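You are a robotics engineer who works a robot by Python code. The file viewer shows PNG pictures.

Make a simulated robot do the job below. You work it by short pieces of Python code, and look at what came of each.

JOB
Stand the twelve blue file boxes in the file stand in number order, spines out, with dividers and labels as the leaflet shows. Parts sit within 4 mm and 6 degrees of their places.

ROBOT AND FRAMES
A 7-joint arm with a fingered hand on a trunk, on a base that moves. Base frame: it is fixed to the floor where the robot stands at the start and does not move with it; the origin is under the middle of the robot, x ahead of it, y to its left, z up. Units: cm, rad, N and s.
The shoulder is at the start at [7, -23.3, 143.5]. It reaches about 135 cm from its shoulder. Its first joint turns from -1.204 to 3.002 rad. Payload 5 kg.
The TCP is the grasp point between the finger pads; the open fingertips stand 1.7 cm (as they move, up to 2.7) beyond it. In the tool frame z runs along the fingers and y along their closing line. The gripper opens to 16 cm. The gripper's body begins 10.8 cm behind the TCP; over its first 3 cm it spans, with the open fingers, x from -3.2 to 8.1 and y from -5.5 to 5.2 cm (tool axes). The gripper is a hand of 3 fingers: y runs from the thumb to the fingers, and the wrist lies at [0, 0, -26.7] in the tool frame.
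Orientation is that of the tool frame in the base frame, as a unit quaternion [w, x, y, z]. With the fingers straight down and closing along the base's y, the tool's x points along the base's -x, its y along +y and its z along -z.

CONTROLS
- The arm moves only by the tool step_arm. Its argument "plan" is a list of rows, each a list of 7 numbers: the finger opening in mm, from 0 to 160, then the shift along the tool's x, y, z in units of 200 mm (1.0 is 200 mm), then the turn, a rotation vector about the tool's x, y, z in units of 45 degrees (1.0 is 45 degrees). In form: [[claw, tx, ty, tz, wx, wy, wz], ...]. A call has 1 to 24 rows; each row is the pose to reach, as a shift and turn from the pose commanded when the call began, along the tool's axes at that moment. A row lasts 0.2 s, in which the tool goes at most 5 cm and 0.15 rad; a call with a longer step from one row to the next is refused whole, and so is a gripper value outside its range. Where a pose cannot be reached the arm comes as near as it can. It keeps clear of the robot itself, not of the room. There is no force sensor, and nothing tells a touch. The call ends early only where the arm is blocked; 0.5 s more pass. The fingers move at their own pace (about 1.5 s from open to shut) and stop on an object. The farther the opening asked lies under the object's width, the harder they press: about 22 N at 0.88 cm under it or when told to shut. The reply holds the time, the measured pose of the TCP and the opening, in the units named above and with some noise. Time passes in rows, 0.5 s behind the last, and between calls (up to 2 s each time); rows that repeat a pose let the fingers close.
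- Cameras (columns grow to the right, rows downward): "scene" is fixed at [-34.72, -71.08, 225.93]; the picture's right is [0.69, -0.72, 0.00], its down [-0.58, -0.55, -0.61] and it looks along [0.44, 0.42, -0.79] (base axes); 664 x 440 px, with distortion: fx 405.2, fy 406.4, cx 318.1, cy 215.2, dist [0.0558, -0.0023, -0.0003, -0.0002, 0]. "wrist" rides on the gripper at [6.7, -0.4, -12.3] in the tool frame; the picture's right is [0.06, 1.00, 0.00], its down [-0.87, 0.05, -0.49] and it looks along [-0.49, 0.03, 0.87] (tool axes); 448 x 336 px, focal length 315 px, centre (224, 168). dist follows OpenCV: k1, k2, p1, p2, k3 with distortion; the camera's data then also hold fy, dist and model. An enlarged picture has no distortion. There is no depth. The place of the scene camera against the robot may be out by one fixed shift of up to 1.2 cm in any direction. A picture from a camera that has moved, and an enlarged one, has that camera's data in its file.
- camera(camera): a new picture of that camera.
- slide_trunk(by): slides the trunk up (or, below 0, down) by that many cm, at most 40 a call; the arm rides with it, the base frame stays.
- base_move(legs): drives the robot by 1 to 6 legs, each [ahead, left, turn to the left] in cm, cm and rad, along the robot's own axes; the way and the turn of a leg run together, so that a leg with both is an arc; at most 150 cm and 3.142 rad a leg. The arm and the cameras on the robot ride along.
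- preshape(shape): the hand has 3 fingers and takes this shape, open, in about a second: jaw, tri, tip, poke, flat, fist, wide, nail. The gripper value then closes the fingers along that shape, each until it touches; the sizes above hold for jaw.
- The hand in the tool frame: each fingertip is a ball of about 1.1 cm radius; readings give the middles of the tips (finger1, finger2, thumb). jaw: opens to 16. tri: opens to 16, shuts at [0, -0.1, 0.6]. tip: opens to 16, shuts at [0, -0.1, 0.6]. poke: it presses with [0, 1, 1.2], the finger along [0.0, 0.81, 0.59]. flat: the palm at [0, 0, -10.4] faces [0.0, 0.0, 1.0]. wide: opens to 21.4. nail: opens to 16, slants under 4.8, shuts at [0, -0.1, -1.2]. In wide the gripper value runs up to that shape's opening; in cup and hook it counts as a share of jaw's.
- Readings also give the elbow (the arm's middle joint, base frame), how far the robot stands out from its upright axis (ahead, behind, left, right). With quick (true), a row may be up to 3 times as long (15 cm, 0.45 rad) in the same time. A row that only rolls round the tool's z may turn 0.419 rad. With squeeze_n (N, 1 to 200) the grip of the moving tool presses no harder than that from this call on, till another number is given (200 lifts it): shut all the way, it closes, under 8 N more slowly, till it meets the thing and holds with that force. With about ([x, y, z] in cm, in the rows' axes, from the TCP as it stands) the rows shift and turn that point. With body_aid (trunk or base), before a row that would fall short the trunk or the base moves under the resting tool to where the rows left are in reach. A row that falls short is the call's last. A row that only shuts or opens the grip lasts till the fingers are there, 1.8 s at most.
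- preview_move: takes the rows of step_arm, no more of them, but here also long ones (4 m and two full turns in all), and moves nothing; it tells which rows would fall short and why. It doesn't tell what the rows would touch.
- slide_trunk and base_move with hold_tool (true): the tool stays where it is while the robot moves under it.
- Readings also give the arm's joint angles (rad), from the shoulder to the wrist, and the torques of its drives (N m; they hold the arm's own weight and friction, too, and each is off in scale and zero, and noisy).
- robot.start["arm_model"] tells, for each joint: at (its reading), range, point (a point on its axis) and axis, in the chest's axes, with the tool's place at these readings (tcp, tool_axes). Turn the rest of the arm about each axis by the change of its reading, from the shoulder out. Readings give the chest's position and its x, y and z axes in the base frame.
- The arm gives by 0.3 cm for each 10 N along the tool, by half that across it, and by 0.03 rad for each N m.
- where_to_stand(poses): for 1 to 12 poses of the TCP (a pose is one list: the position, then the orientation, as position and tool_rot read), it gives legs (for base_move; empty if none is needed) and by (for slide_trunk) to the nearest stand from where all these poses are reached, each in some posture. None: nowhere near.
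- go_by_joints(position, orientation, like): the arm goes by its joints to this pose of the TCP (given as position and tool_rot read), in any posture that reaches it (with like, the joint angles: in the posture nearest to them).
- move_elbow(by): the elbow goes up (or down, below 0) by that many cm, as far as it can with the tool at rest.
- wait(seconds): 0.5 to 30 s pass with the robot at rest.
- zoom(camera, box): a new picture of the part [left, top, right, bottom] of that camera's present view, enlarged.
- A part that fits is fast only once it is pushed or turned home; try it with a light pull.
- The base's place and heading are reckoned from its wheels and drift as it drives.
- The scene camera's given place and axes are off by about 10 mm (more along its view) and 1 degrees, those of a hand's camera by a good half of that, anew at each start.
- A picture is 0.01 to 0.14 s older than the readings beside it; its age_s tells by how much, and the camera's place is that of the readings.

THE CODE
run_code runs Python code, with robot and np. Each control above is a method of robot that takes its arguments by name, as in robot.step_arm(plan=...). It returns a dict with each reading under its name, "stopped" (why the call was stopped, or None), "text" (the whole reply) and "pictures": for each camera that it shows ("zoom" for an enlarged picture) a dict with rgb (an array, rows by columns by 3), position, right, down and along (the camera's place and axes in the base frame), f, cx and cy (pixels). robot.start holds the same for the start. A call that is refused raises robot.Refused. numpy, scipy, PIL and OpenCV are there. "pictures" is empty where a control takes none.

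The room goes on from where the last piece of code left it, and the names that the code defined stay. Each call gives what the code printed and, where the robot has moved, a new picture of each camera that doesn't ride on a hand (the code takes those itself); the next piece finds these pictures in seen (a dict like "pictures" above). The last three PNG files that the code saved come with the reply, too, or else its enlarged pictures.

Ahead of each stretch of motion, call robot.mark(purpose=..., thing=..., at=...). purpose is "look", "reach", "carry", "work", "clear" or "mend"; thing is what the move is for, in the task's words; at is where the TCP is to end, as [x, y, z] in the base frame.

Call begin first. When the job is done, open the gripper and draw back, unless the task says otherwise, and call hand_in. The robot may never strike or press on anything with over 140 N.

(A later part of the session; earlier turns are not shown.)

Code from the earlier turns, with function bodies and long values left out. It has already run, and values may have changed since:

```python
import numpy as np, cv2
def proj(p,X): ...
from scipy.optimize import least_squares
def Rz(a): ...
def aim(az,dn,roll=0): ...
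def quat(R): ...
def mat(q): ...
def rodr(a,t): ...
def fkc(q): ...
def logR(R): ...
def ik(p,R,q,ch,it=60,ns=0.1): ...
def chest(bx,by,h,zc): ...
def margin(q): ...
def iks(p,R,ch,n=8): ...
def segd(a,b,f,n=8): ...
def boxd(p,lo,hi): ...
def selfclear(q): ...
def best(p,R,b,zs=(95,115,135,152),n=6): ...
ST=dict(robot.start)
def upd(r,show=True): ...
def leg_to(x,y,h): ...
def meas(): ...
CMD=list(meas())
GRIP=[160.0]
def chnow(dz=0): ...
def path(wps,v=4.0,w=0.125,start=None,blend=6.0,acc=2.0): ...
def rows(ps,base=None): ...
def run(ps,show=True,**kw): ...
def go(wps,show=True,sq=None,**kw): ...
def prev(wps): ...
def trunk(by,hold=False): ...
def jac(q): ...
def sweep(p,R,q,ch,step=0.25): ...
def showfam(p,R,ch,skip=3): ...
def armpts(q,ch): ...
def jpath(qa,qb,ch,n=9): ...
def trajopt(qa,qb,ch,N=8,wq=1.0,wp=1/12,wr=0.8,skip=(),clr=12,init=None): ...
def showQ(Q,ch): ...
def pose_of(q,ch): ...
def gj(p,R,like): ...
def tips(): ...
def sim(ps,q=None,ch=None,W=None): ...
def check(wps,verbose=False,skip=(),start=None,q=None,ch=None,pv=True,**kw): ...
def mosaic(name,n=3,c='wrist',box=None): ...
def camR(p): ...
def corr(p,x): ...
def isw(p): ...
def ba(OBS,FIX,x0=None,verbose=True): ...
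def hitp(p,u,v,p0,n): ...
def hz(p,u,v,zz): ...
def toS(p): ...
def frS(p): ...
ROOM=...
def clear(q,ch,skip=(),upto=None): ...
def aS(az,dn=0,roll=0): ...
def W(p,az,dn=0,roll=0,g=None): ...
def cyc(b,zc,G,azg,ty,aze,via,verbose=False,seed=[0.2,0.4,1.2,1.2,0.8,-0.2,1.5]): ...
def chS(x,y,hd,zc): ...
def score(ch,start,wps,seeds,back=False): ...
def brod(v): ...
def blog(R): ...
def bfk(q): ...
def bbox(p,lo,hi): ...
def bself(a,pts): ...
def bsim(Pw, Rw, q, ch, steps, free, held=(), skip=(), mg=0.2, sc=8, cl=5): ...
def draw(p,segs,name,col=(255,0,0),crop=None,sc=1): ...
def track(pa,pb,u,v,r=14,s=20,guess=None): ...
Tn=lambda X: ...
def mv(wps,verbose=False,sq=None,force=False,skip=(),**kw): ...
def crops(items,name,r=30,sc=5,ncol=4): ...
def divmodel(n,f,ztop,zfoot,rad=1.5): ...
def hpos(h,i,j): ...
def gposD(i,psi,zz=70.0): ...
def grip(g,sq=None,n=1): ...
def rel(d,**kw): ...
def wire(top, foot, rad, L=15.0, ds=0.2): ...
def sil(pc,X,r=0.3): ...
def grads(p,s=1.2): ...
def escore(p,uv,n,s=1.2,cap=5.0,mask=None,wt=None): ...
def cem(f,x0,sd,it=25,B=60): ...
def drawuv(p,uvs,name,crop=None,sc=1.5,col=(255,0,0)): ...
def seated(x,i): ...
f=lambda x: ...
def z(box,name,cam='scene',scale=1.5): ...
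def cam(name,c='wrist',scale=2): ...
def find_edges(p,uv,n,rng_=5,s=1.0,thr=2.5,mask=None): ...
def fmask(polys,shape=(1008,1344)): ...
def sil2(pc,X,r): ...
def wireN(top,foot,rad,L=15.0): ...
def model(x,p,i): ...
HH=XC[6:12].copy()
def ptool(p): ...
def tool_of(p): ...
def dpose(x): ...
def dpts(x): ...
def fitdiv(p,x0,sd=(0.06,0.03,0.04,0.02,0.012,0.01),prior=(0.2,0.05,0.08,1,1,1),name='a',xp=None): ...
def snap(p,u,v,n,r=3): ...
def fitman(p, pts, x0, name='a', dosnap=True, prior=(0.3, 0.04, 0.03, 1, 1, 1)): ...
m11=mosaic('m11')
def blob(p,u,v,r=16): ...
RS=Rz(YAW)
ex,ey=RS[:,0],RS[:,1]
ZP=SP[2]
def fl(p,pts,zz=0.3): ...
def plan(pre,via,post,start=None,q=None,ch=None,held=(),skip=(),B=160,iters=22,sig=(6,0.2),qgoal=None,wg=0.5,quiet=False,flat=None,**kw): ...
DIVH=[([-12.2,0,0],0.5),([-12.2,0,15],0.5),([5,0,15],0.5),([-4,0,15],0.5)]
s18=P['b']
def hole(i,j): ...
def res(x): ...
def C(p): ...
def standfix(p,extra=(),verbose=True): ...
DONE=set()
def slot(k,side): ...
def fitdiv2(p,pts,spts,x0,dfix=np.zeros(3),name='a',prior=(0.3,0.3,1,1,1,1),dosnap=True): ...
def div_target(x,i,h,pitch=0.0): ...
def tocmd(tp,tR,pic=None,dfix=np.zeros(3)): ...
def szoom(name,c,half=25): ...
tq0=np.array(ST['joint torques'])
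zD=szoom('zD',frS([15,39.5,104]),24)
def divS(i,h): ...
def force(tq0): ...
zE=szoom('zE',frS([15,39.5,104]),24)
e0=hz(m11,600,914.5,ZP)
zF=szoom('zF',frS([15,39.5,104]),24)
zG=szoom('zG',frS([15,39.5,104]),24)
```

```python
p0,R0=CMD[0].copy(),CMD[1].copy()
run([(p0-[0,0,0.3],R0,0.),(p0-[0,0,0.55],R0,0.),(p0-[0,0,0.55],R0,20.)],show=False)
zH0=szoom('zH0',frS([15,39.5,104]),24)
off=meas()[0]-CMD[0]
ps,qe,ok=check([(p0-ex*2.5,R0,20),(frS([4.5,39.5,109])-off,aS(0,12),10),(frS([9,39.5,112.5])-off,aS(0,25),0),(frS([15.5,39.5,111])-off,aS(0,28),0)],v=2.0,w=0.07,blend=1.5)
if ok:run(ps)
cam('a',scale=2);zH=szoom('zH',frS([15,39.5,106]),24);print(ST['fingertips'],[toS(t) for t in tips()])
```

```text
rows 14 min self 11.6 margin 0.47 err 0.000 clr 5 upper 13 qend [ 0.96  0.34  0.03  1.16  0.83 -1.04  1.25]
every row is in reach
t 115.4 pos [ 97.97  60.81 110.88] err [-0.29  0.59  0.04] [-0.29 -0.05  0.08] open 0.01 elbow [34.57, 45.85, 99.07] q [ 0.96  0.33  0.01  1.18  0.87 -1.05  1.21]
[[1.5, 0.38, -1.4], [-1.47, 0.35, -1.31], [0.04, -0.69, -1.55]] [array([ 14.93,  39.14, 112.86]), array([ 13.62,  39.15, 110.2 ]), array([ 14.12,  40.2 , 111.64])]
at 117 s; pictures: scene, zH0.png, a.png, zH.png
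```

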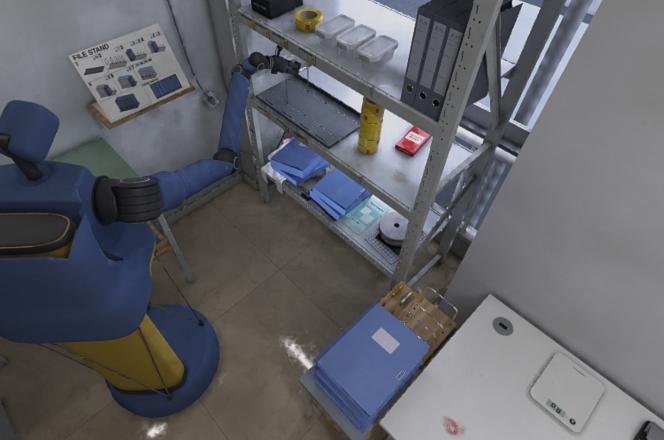

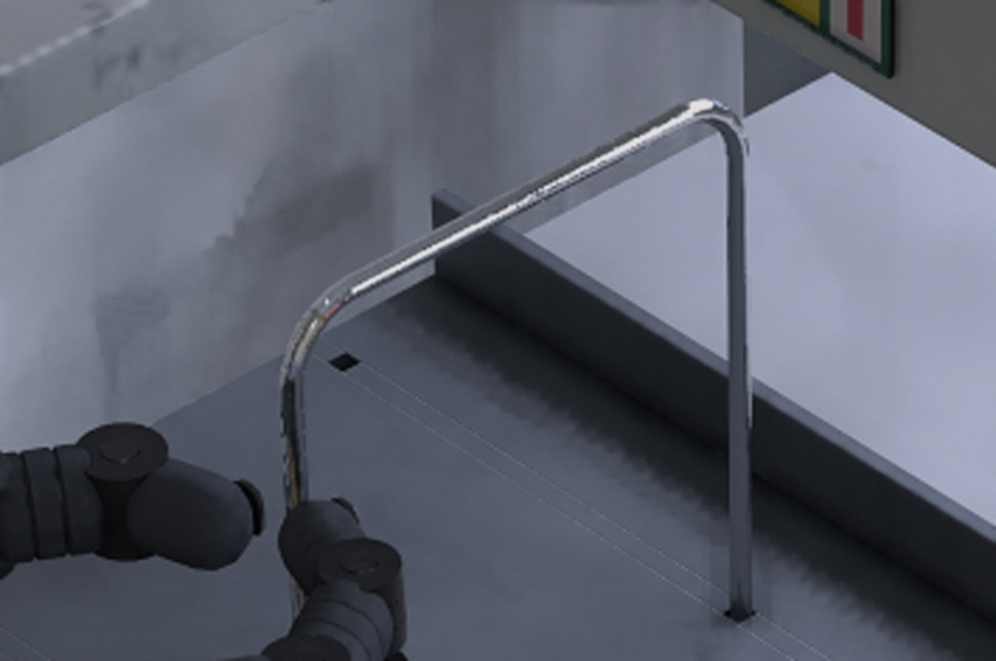

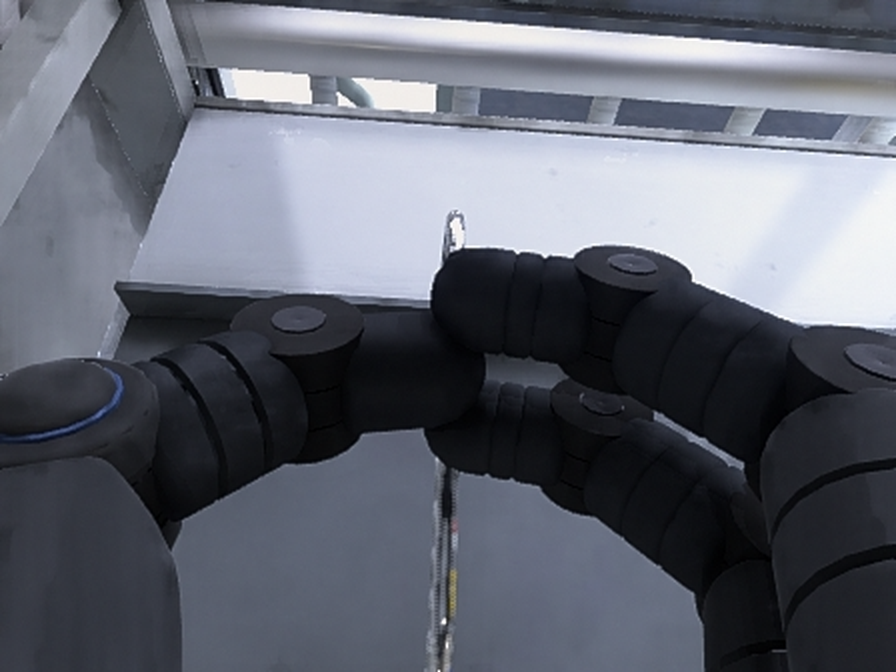

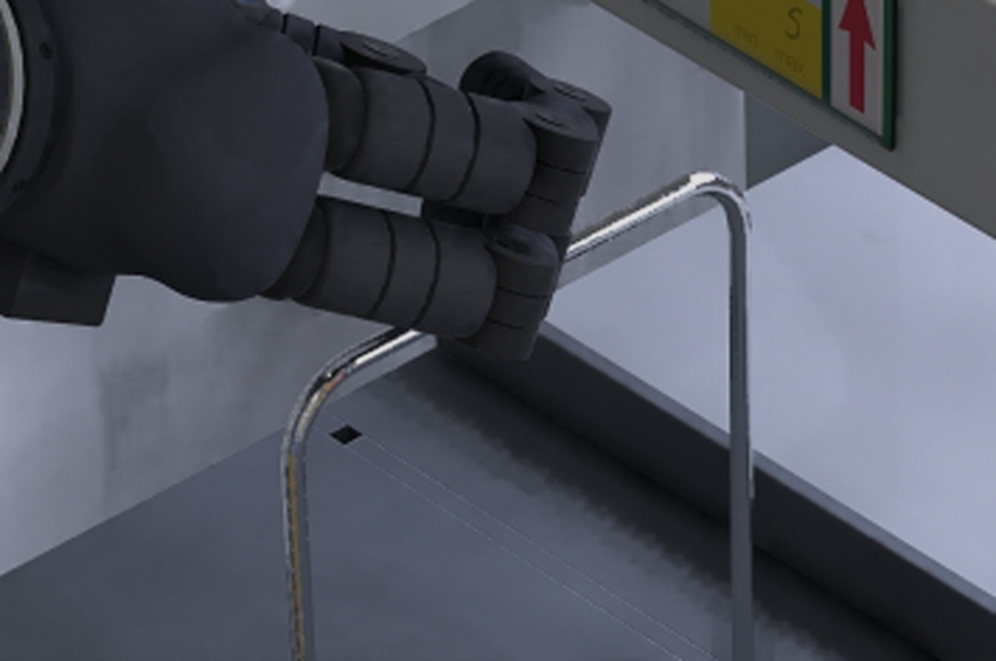

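```python
tq0=np.array(ST['joint torques'])
go([(CMD[0]+ey*0.25-[0,0,1.0],CMD[1]),(CMD[0]+ey*0.3-[0,0,2.6],CMD[1])],v=0.5,blend=0.3);print('F',force(tq0),ST['fingertips'])
zI=szoom('zI',frS([15,39.5,106]),24);print(track(zH,zI,715,190,25,25),track(zH,zI,310,410,25,25))
```

```text
t 120.9 pos [ 98.04  60.85 109.54] err [-0.24  0.33  1.3 ] [-0.11 -0.41  0.2 ] open 0.01 elbow [34.46, 45.77, 98.15] q [ 0.94  0.32  0.02  1.17  0.84 -1.03  1.24]
F [ -6.84   0.91 -23.17] [[1.5, 0.38, -1.4], [-1.46, 0.39, -1.39], [0.04, -0.69, -1.55]]
(np.float64(710.5814380049706), np.float64(191.07076752185822), np.float32(0.9741353)) (np.float64(305.0143754519522), np.float64(412.085191629827), np.float32(0.914924))
at 122 s; pictures: scene, zI.png
```

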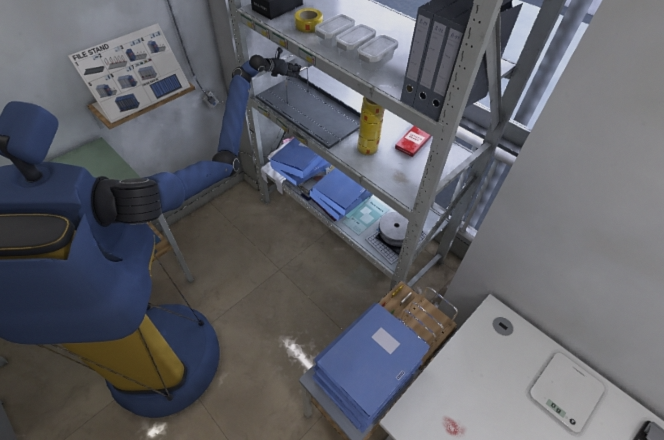

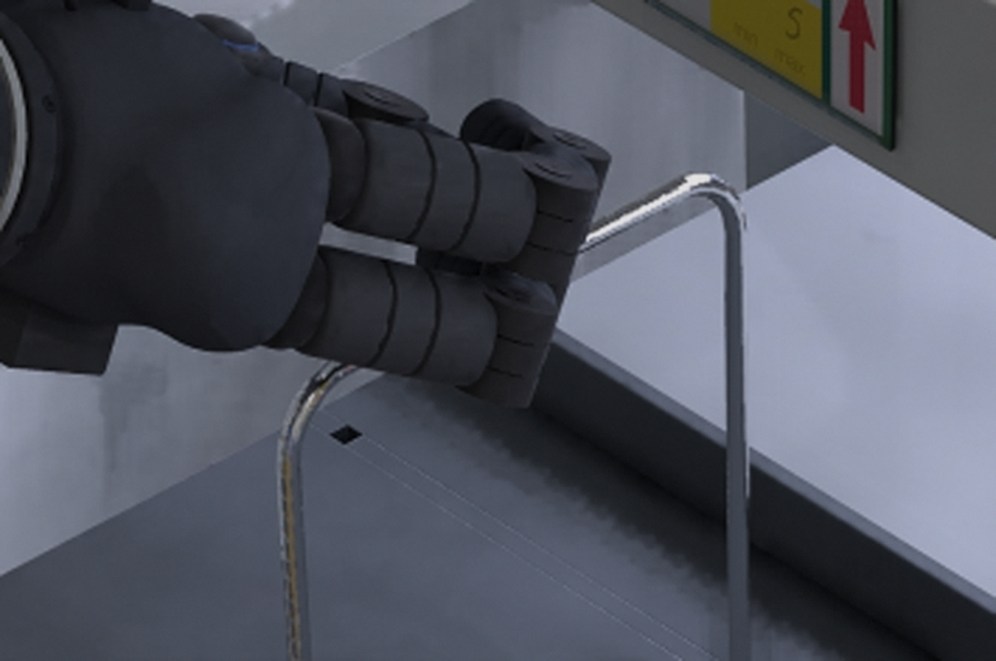

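```python
go([(CMD[0]+ey*0.15+[0,0,0.7],CMD[1]),(CMD[0]+ey*0.5+[0,0,0.9],CMD[1])],v=0.4,blend=0.1)
zJ=szoom('zJ',frS([15,39.5,106]),24);print('F',force(tq0),track(zH,zJ,715,190,25,30),track(zH,zJ,310,410,25,30))
robot.mark(purpose='clear',thing='divider',at=list(map(float,frS([0,38,114]))))
go([(CMD[0]+[0,0,2.0],CMD[1]),(frS([3,38,113.5]),aS(0,15),22)],v=2.5,w=0.08,blend=1)
zK=szoom('zK',frS([15,39.5,106]),24);print(track(zH,zK,715,190,25,30),track(zH,zK,310,410,25,30));draw(zK,[divS(1,15.6)],'a')
```

```text
t 124.8 pos [ 98.12  61.47 109.6 ] err [-0.21  0.45  0.46] [-0.16 -0.16  0.3 ] open 0.01 elbow [34.48, 46.16, 98.74] q [ 0.95  0.32  0.01  1.17  0.85 -1.03  1.24]
F [-1.95 -0.72 -4.42] (np.float64(696.5809861719608), np.float64(180.69825008511543), np.float32(0.9164428)) (np.float64(292.04781821370125), np.float64(402.09126284718513), np.float32(0.854452))
t 127.6 pos [ 85.17  60.89 113.7 ] err [-0.25  0.51  0.2 ] [0.05 0.04 0.35] open 2.1 elbow [30.81, 40.45, 90.57] q [ 0.75  0.36 -0.14  1.59  1.13 -1.01  1.1 ]
(np.float64(697.882744833827), np.float64(180.43983241915703), np.float32(0.9371935)) (np.float64(293.20863001048565), np.float64(401.4277049303055), np.float32(0.7770461))
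at 128 s; pictures: scene, zJ.png, zK.png, a.png
```

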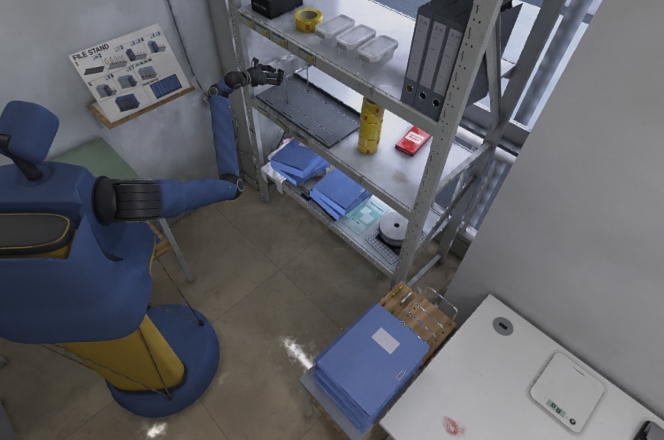

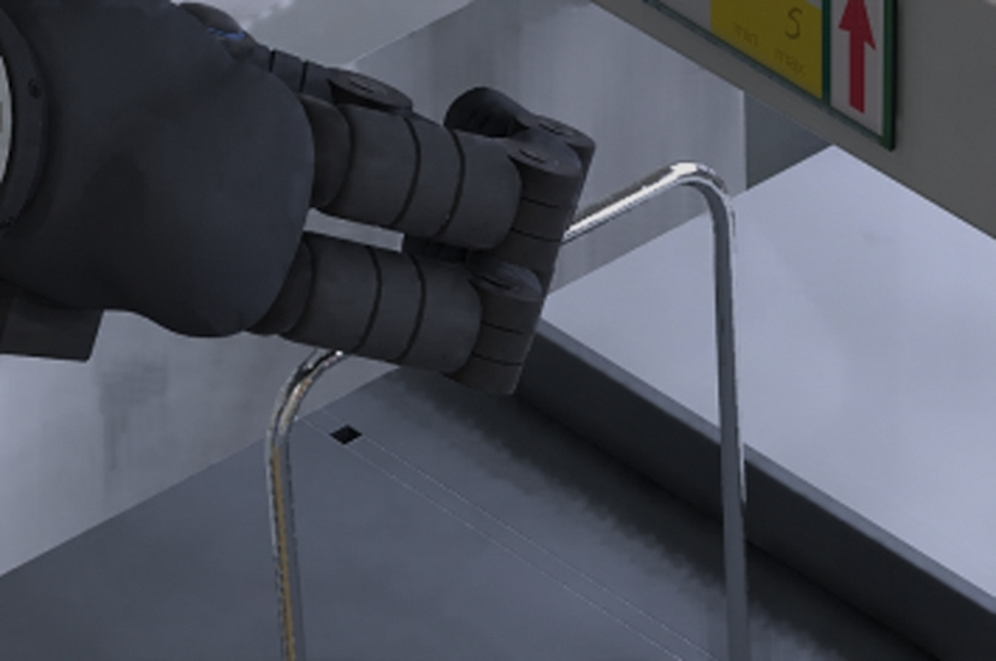

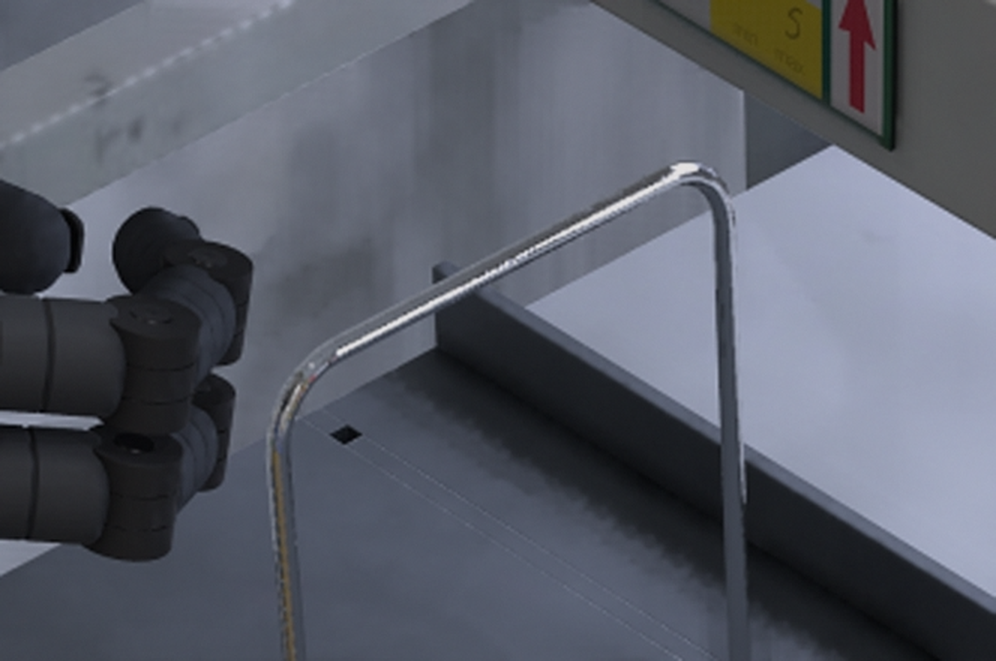

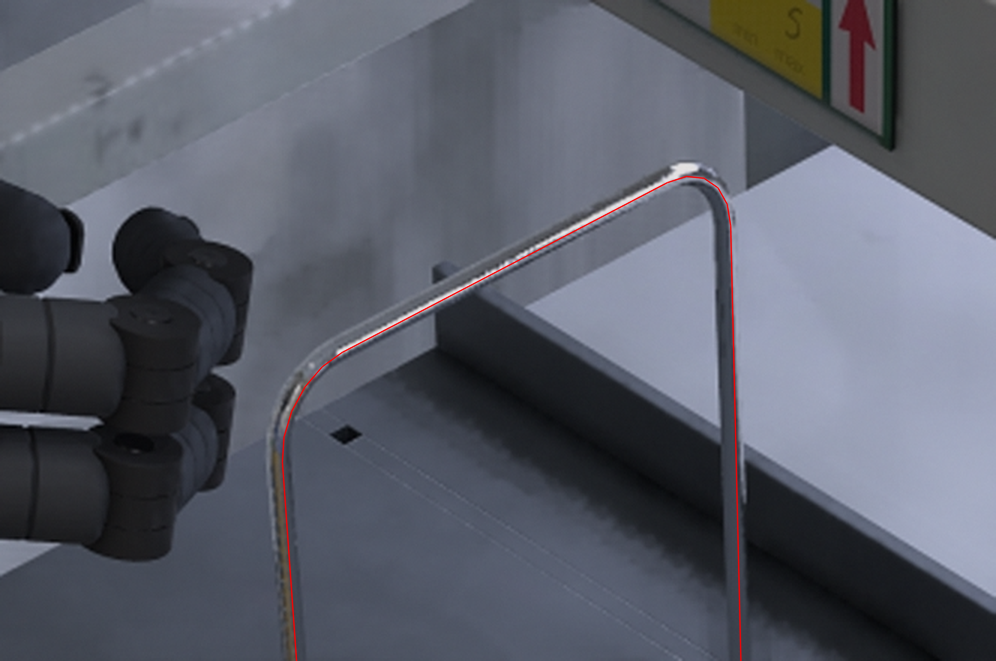

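```python
DONE.add(1);ROOM['d2']=([7.4,39,92],[23.4,40,108])
def gposD(i,psi,back=0.0,zz=68.9,zw=-0.55):
    n=hpos(HH,i,0);R=Rz(HH[3])@aim(-90+psi,0);return np.r_[n[:2],zz]-R@np.array([0,-0.1,zw+back]),R
ROOM['divs']=([-36.2,-91.5,59],[-15,-75.2,74.3])
pg,Rg=gposD(2,0,5)
wps,qe,c=plan([],[W([-12,15,110],-5,10),W([-18,-20,100],-40,10),W([-24,-48,82],-70,10)],[(pg+[0,0,2]-Rg[:,2]*5,Rg,16),(pg,Rg,16),gposD(2,0)],cl=5)
robot.mark(purpose='reach',thing='divider',at=list(map(float,gposD(2,0)[0])))
ps,qe,ok=check(wps[:-1])
if ok:run(ps);m21=mosaic('m21')
```

```text
cost 2.3 margin 0.18 self 10.3 clr 5.6 err 0.0 qend [ 0.04  0.6   1.13  0.74  1.16 -0.09  1.89]
  via [  1.  15. 108.] az 1 dn 15 y_z -0.03
  via [ -9. -18.  97.] az -24 dn 1 y_z -0.09
  via [-20. -52.  79.] az -68 dn -1 y_z -0.07
rows 33 min self 10.3 margin 0.21 err 0.000 clr 8 stool 14 qend [ 0.06  0.53  1.09  0.85  1.22 -0.11  1.83]
every row is in reach
t 135.7 pos [ 47.47 -45.55  69.18] err [0.2  0.39 0.28] [-0.23 -0.1   0.  ] open 1.6 elbow [12.86, 8.02, 79.44] q [ 0.04  0.52  1.08  0.91  1.24 -0.13  1.81]
at 136 s; pictures: scene, m21.png
```

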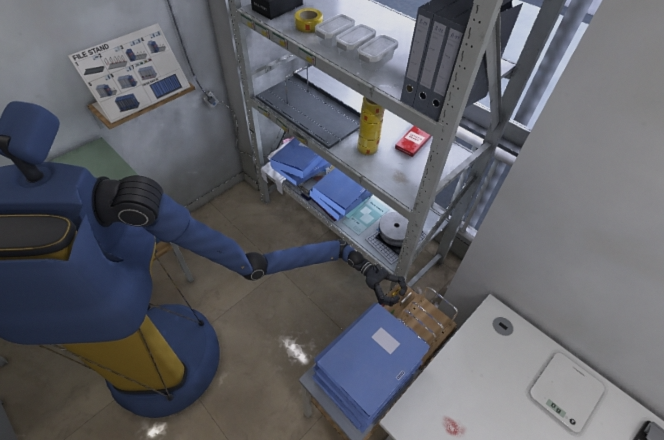

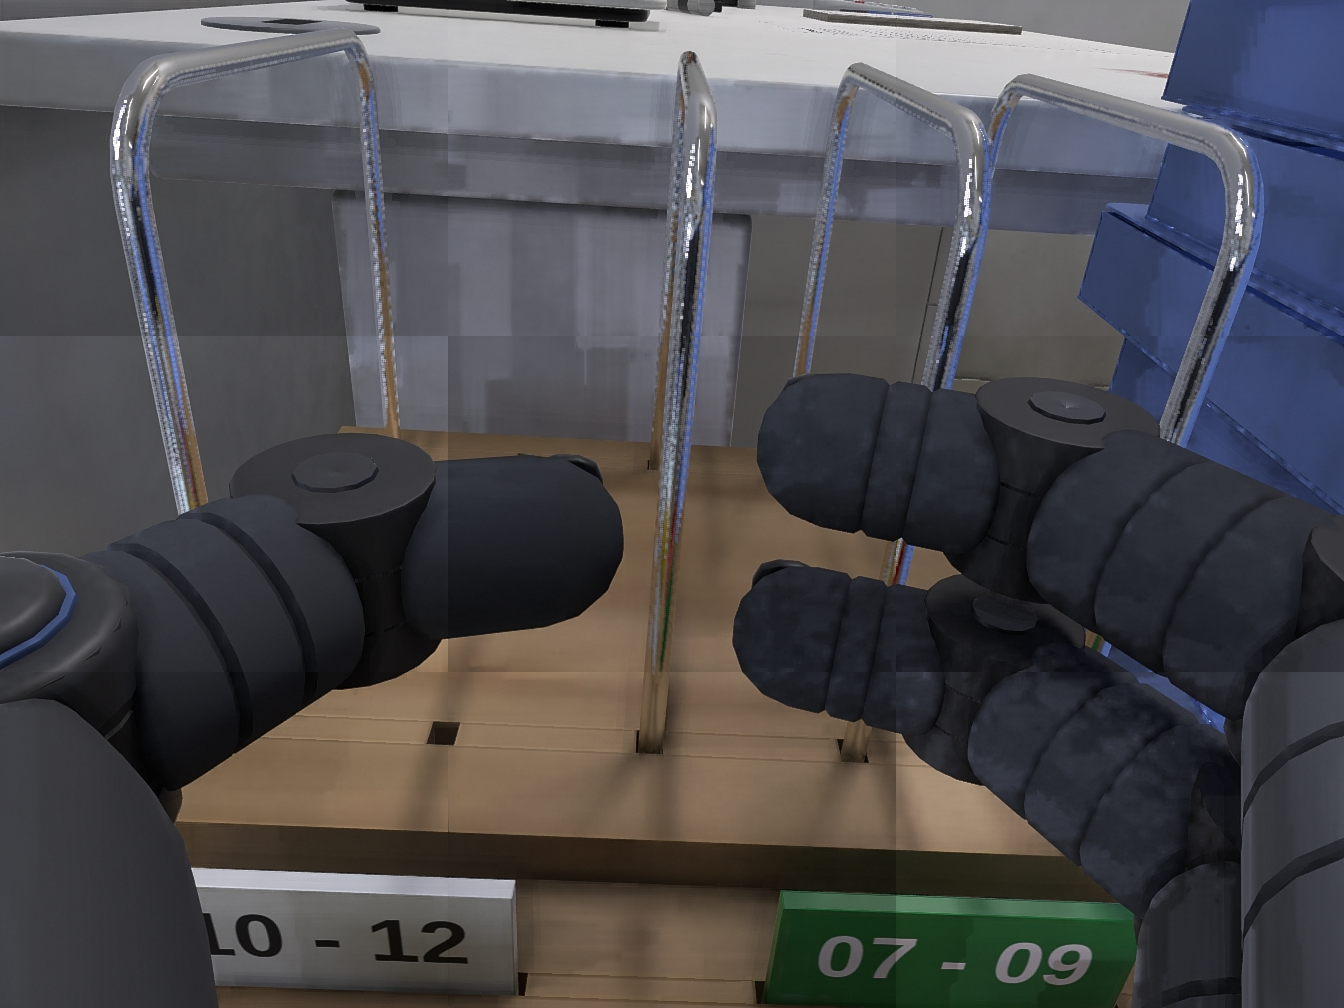

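```python
def fixfrom(p,ob,prior=0.2):
    def res(x):
        q=C(p);q['position']=q['position']+x;return np.concatenate([proj(q,X)[0]-[u,v] for X,u,v in ob]+[x/prior])
    o=least_squares(res,np.zeros(3));print('fix',RS.T@o.x,o.fun[:-3].round(1));return o.x
b=blob(m21,443,733,26);print(b)
df=fixfrom(m21,[(hpos(HH,1,0),b[0],b[1]),(hpos(HH,2,0),649.8,742),(hpos(HH,3,0),853,751)])
tp,tR=tocmd(*gposD(2,0),m21,df)
go([(tp,tR)],v=2.0);m22=mosaic('m22')
p,R=tool_of(m22)
print([ (R.T@(hz(m22,u,v,HH[2])-p)) for u,v in proj(C(m22),[hpos(HH,1,0),hpos(HH,2,0)])],proj(C(m22),[hpos(HH,1,0),hpos(HH,2,0)]))
```

```text
(np.float64(443.01476501982734), np.float64(733.1966263070008), np.float32(570.50586))
fix [ 0.02 -0.04 -0.01] [ 0.1 -0.6 -0.1  0.1 -0.   0.4]
t 137.2 pos [ 46.92 -51.14  68.88] err [0.15 0.21 0.3 ] [-0.47 -0.35  0.13] open 1.6 elbow [14.15, 5.06, 81.65] q [ 0.02  0.59  1.11  0.78  1.18 -0.12  1.89]
[array([-9.26, -4.82, -0.59]), array([-9.25,  0.18, -0.6 ])] [[395.77 920.72]
 [658.51 931.4 ]]
at 137 s; pictures: scene, m22.png
```

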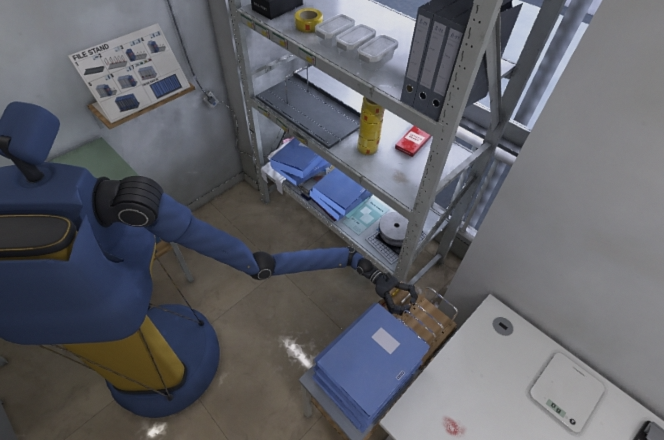

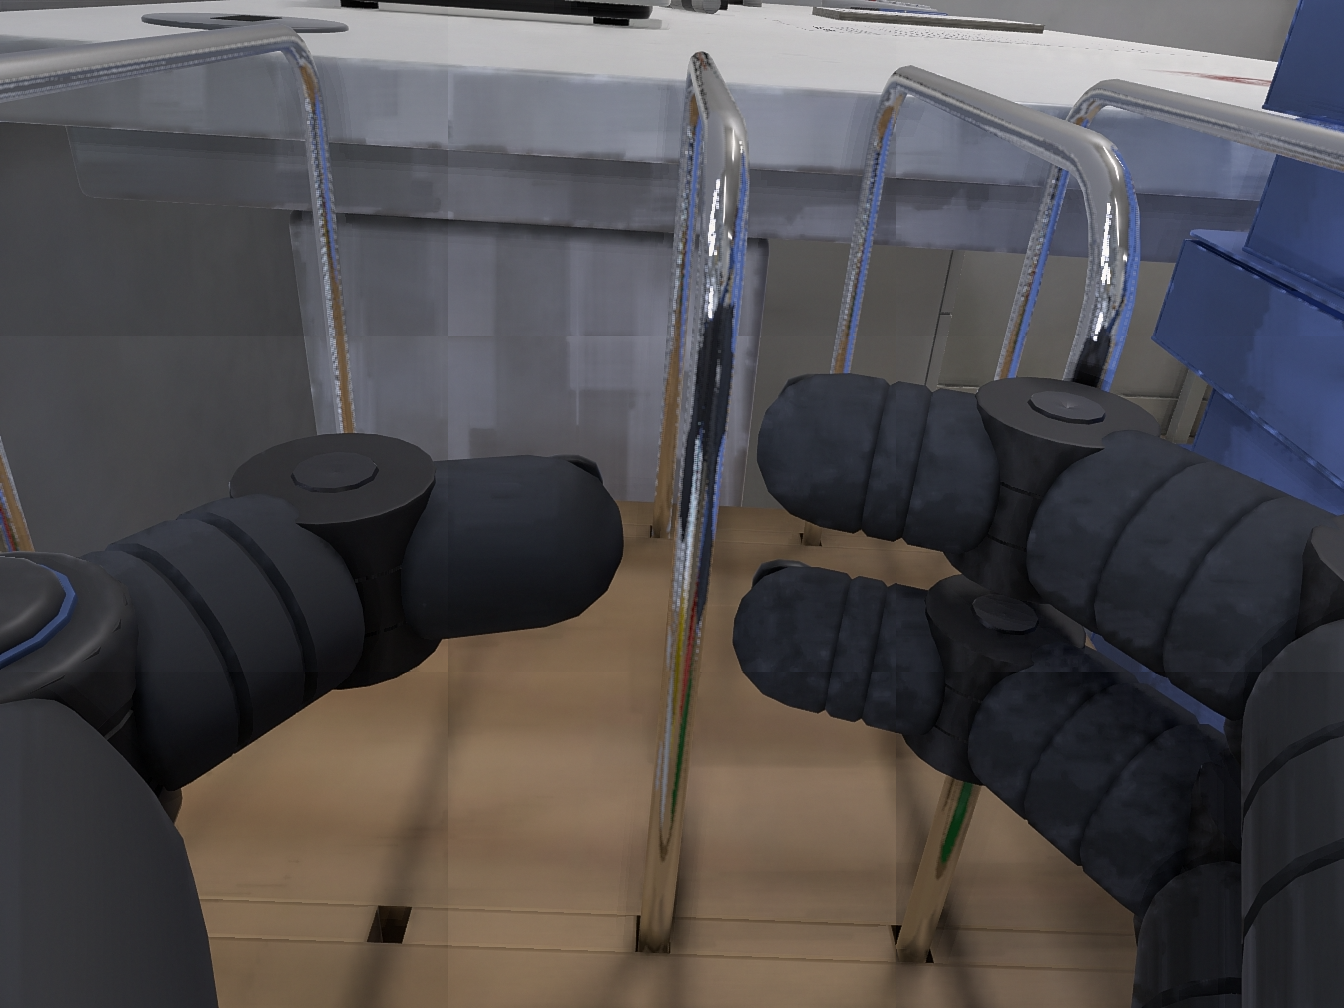

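```python
def pinch(dy=0,dz=0):
    p=CMD[0]+CMD[1]@np.array([0,dy,dz]);R=CMD[1]
    run([(p,R,GRIP[0]),(p,R,0.),(p,R,0.),(p,R,0.),(p,R,0.)],show=False,squeeze_n=5);print(ST['fingertips'])
    run([(p,R,0.),(p,R,0.)],show=False,squeeze_n=20);print(ST['fingertips'])
pinch(0.22,-0.15);cam('a',scale=3)
robot.mark(purpose='carry',thing='divider, to the middle pair of holes',at=list(map(float,frS([8,25.5,103]))))
tq0=np.array(ST['joint torques'])
rel([0,0,4.5],v=1.0);print(ST['fingertips'],force(tq0));m23=mosaic('m23');z([385,255,465,345],'b')
```

```text
[[1.5, 0.91, -1.06], [-1.46, 0.85, -1.07], [0.02, -1.2, -1.3]]
[[1.5, 0.91, -1.06], [-1.46, 0.85, -1.07], [0.02, -1.2, -1.3]]
t 141.5 pos [ 46.76 -50.84  73.47] err [0.2  0.34 0.39] [-0.06 -0.2   0.19] open 0.01 elbow [12.1, 4.54, 80.97] q [-0.02  0.56  1.12  0.94  1.19 -0.19  1.77]
[[1.49, 0.79, -1.08], [-1.47, 0.8, -1.25], [0.02, -1.2, -1.3]] [-0.01  0.49  0.88]
at 142 s; pictures: scene, a.png, m23.png, b.png
```

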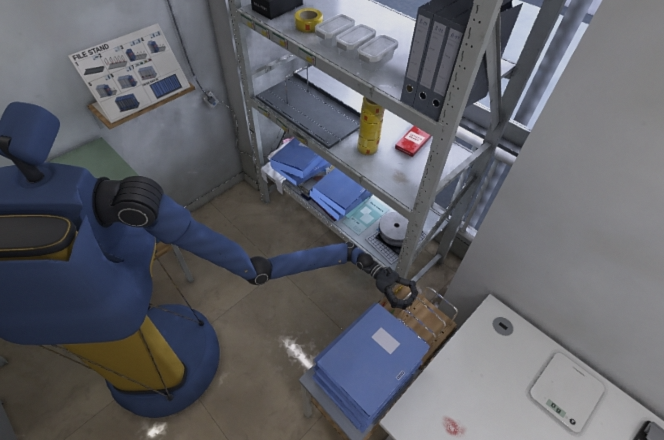

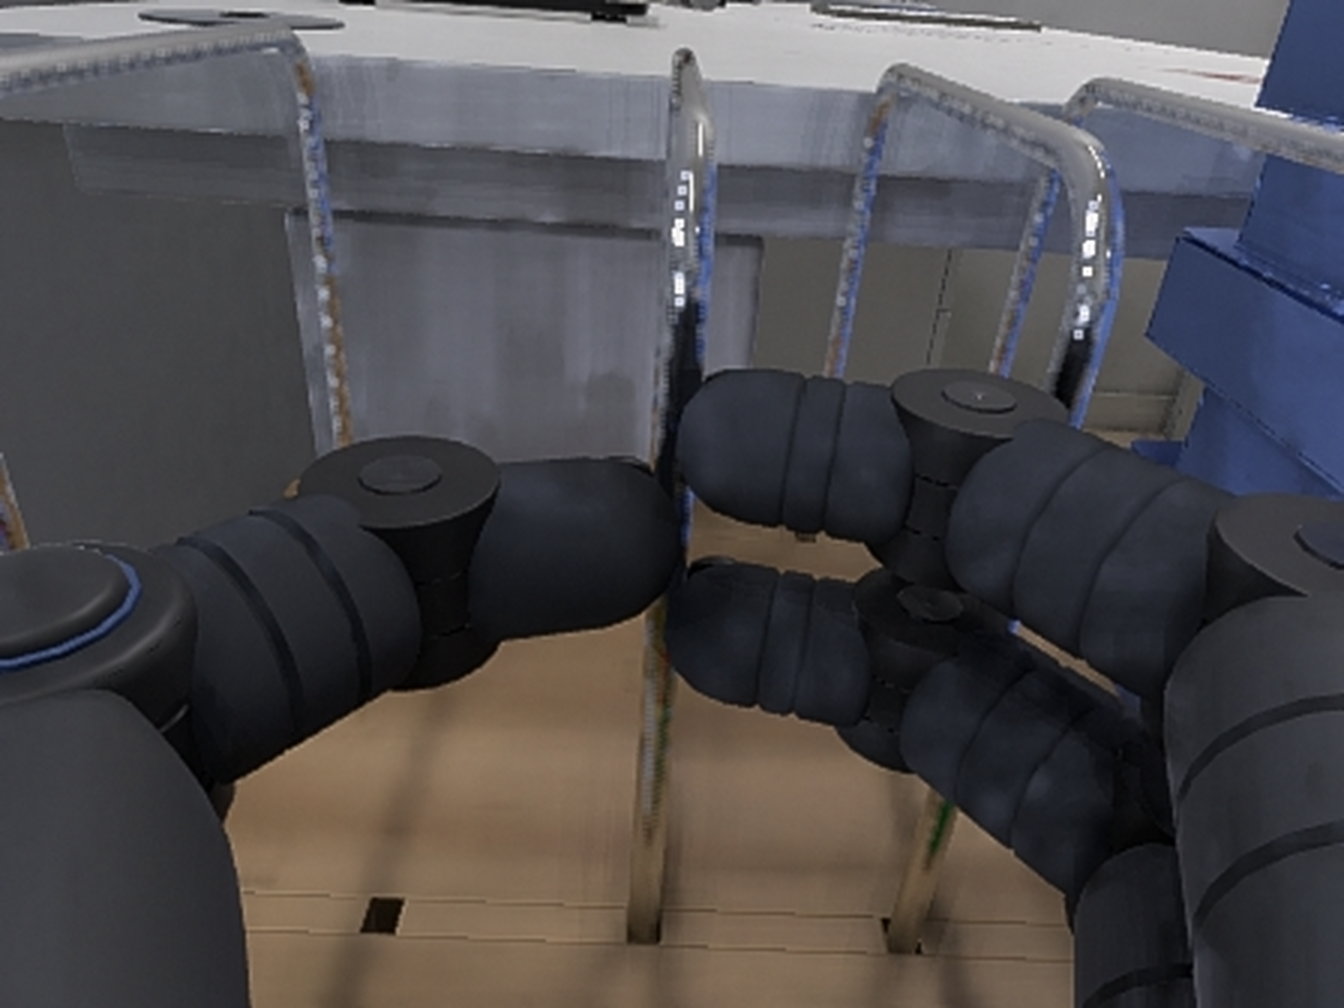

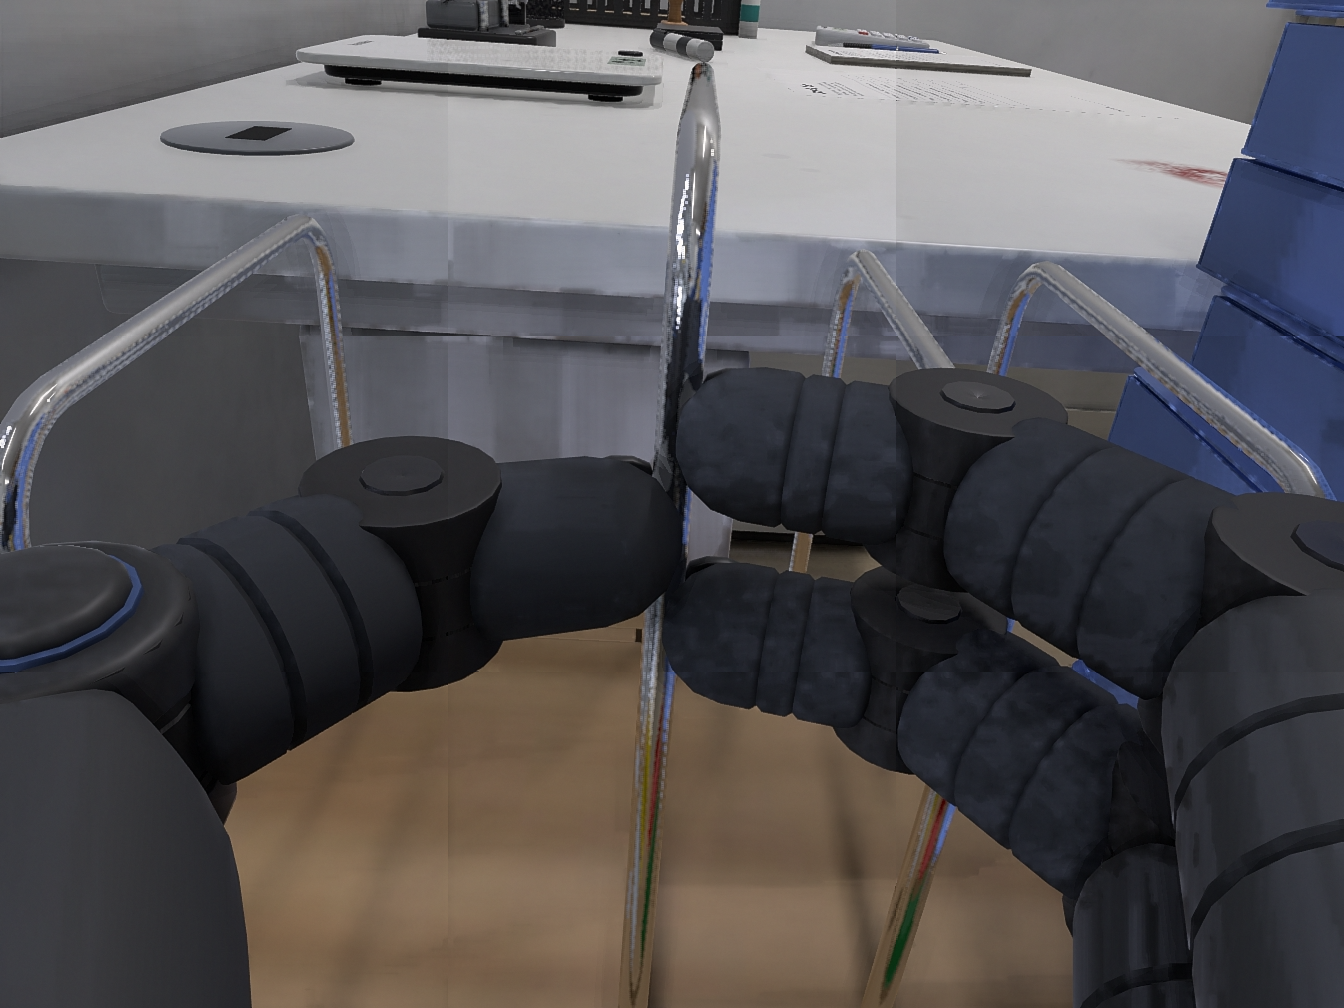

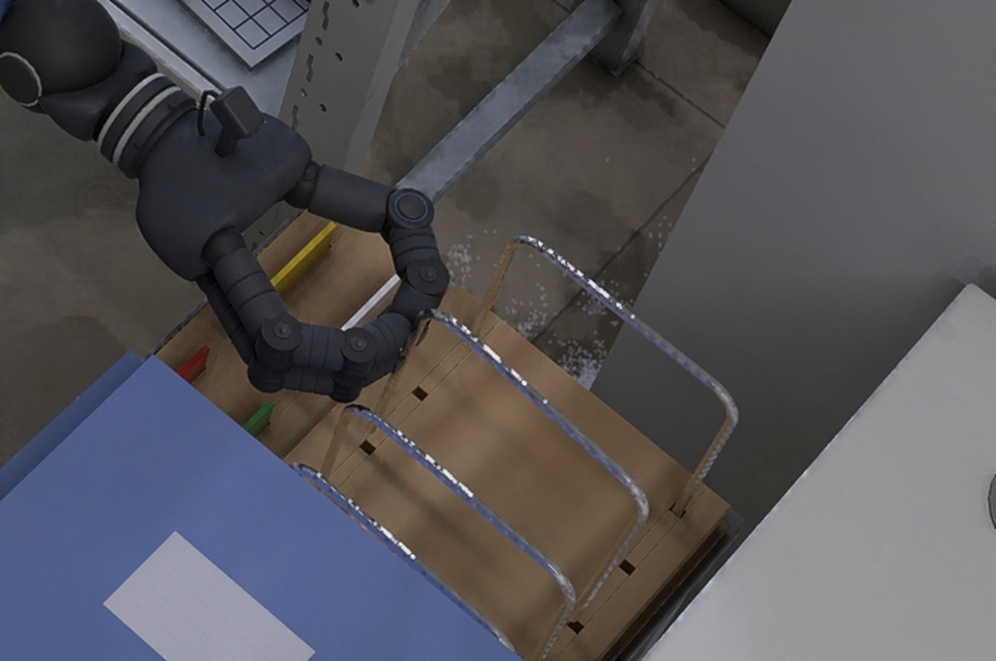

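```python
upd(robot.wait(seconds=2.0));w=z([205,5,265,50],'a','wrist',1.5);print(ST['fingertips'])
print((w['cy']-0)/w['f'])
m=mosaic('m24');print(track(m23,m,703,70,14,10),track(m23,m,637,960,14,10))
wps,qe,c=plan([W([-25.7,-72,80],-90,3),W([-25.5,-65,91],-88,12)],[W([-21,-42,103],-55,20),W([-16,-12,112],-20,22)],[W([-4,22,111],0,12),W([7.9,25.5,106],0,2)],held=DIVH,flat=1,cl=3.5)
ps,qe,ok=check(wps[:-1],v=3.2,w=0.08)
```

```text
t 143.5 pos [46.76, -50.84, 73.47] open 0.01 elbow [12.1, 4.54, 80.97] q [-0.02  0.56  1.12  0.94  1.19 -0.19  1.77] stop None
[[1.49, 0.79, -1.08], [-1.47, 0.8, -1.25], [0.02, -1.2, -1.3]]
0.5178315679017598
(np.float64(701.0915543660522), np.float64(69.98832802288234), np.float32(0.90191734)) (np.float64(637.8657155632973), np.float64(955.0480765886605), np.float32(0.924975))
cost 3.1 margin 0.05 self 10.7 clr 2.9 err 0.1 qend [ 0.48  0.34  0.2   1.61  0.61 -0.64  1.42]
  via [-20. -46. 100.] az -47 dn 6 y_z 0.00
  via [-16. -14. 112.] az -18 dn 8 y_z -0.00
rows 41 min self 10.5 margin 0.10 err 0.000 clr 10 stool 14 qend [ 0.48  0.3   0.17  1.93  1.01 -1.    0.96]
every row is in reach
at 144 s; pictures: scene, a.png, m24.png
```

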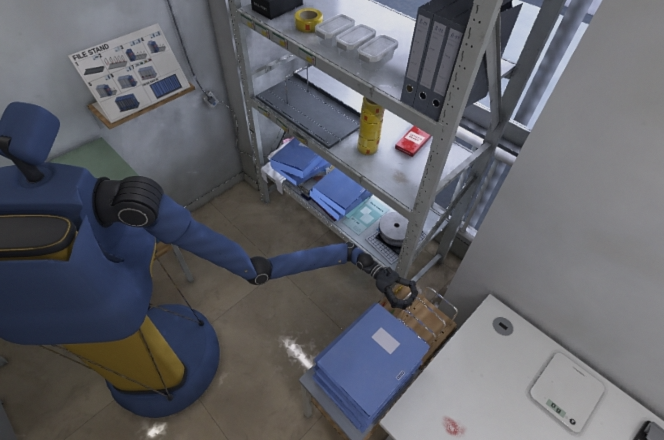

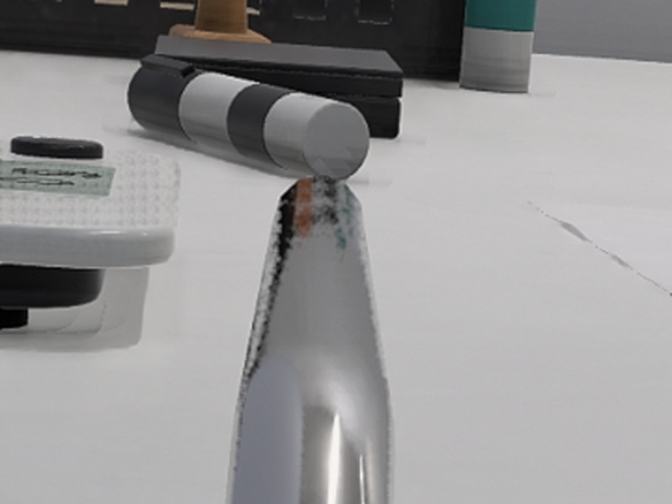

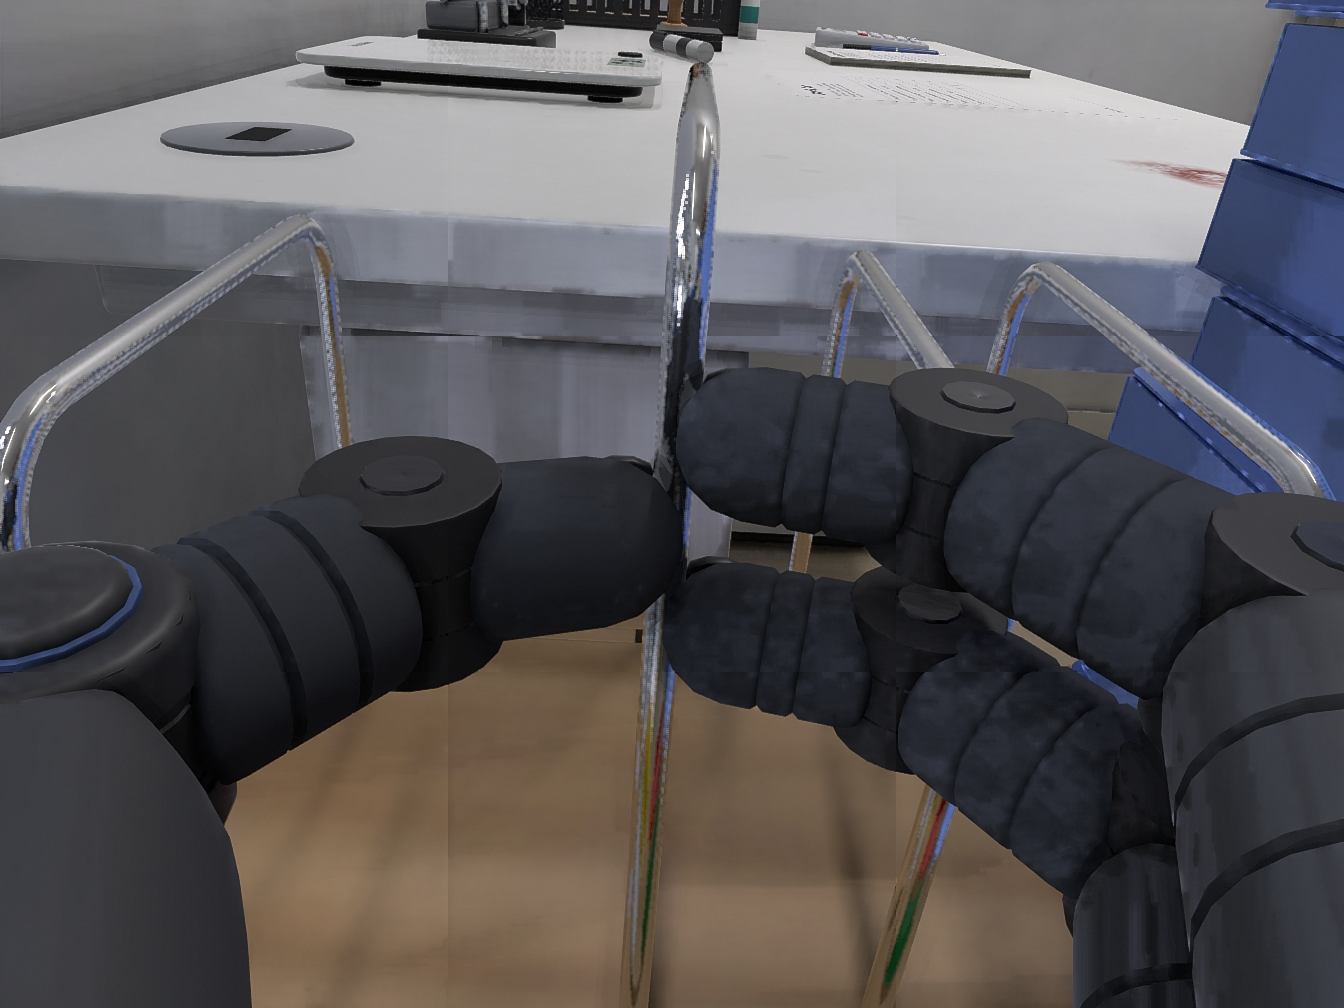

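```python
run(ps);print(ST['fingertips']);m25=mosaic('m25');zA=szoom('zA',CMD[0]+ex*6-[0,0,7],28)
```

```text
t 153.1 pos [ 76.77  45.58 111.18] err [-0.3   0.54  0.18] [0.03 0.02 0.53] open 0.01 elbow [17.83, 43.48, 80.85] q [ 0.54  0.13  0.3   1.97  0.93 -0.93  0.81]
[[1.56, 0.92, -1.21], [-1.5, 0.81, -1.11], [0.02, -1.2, -1.3]]
at 153 s; pictures: scene, m25.png, zA.png
```

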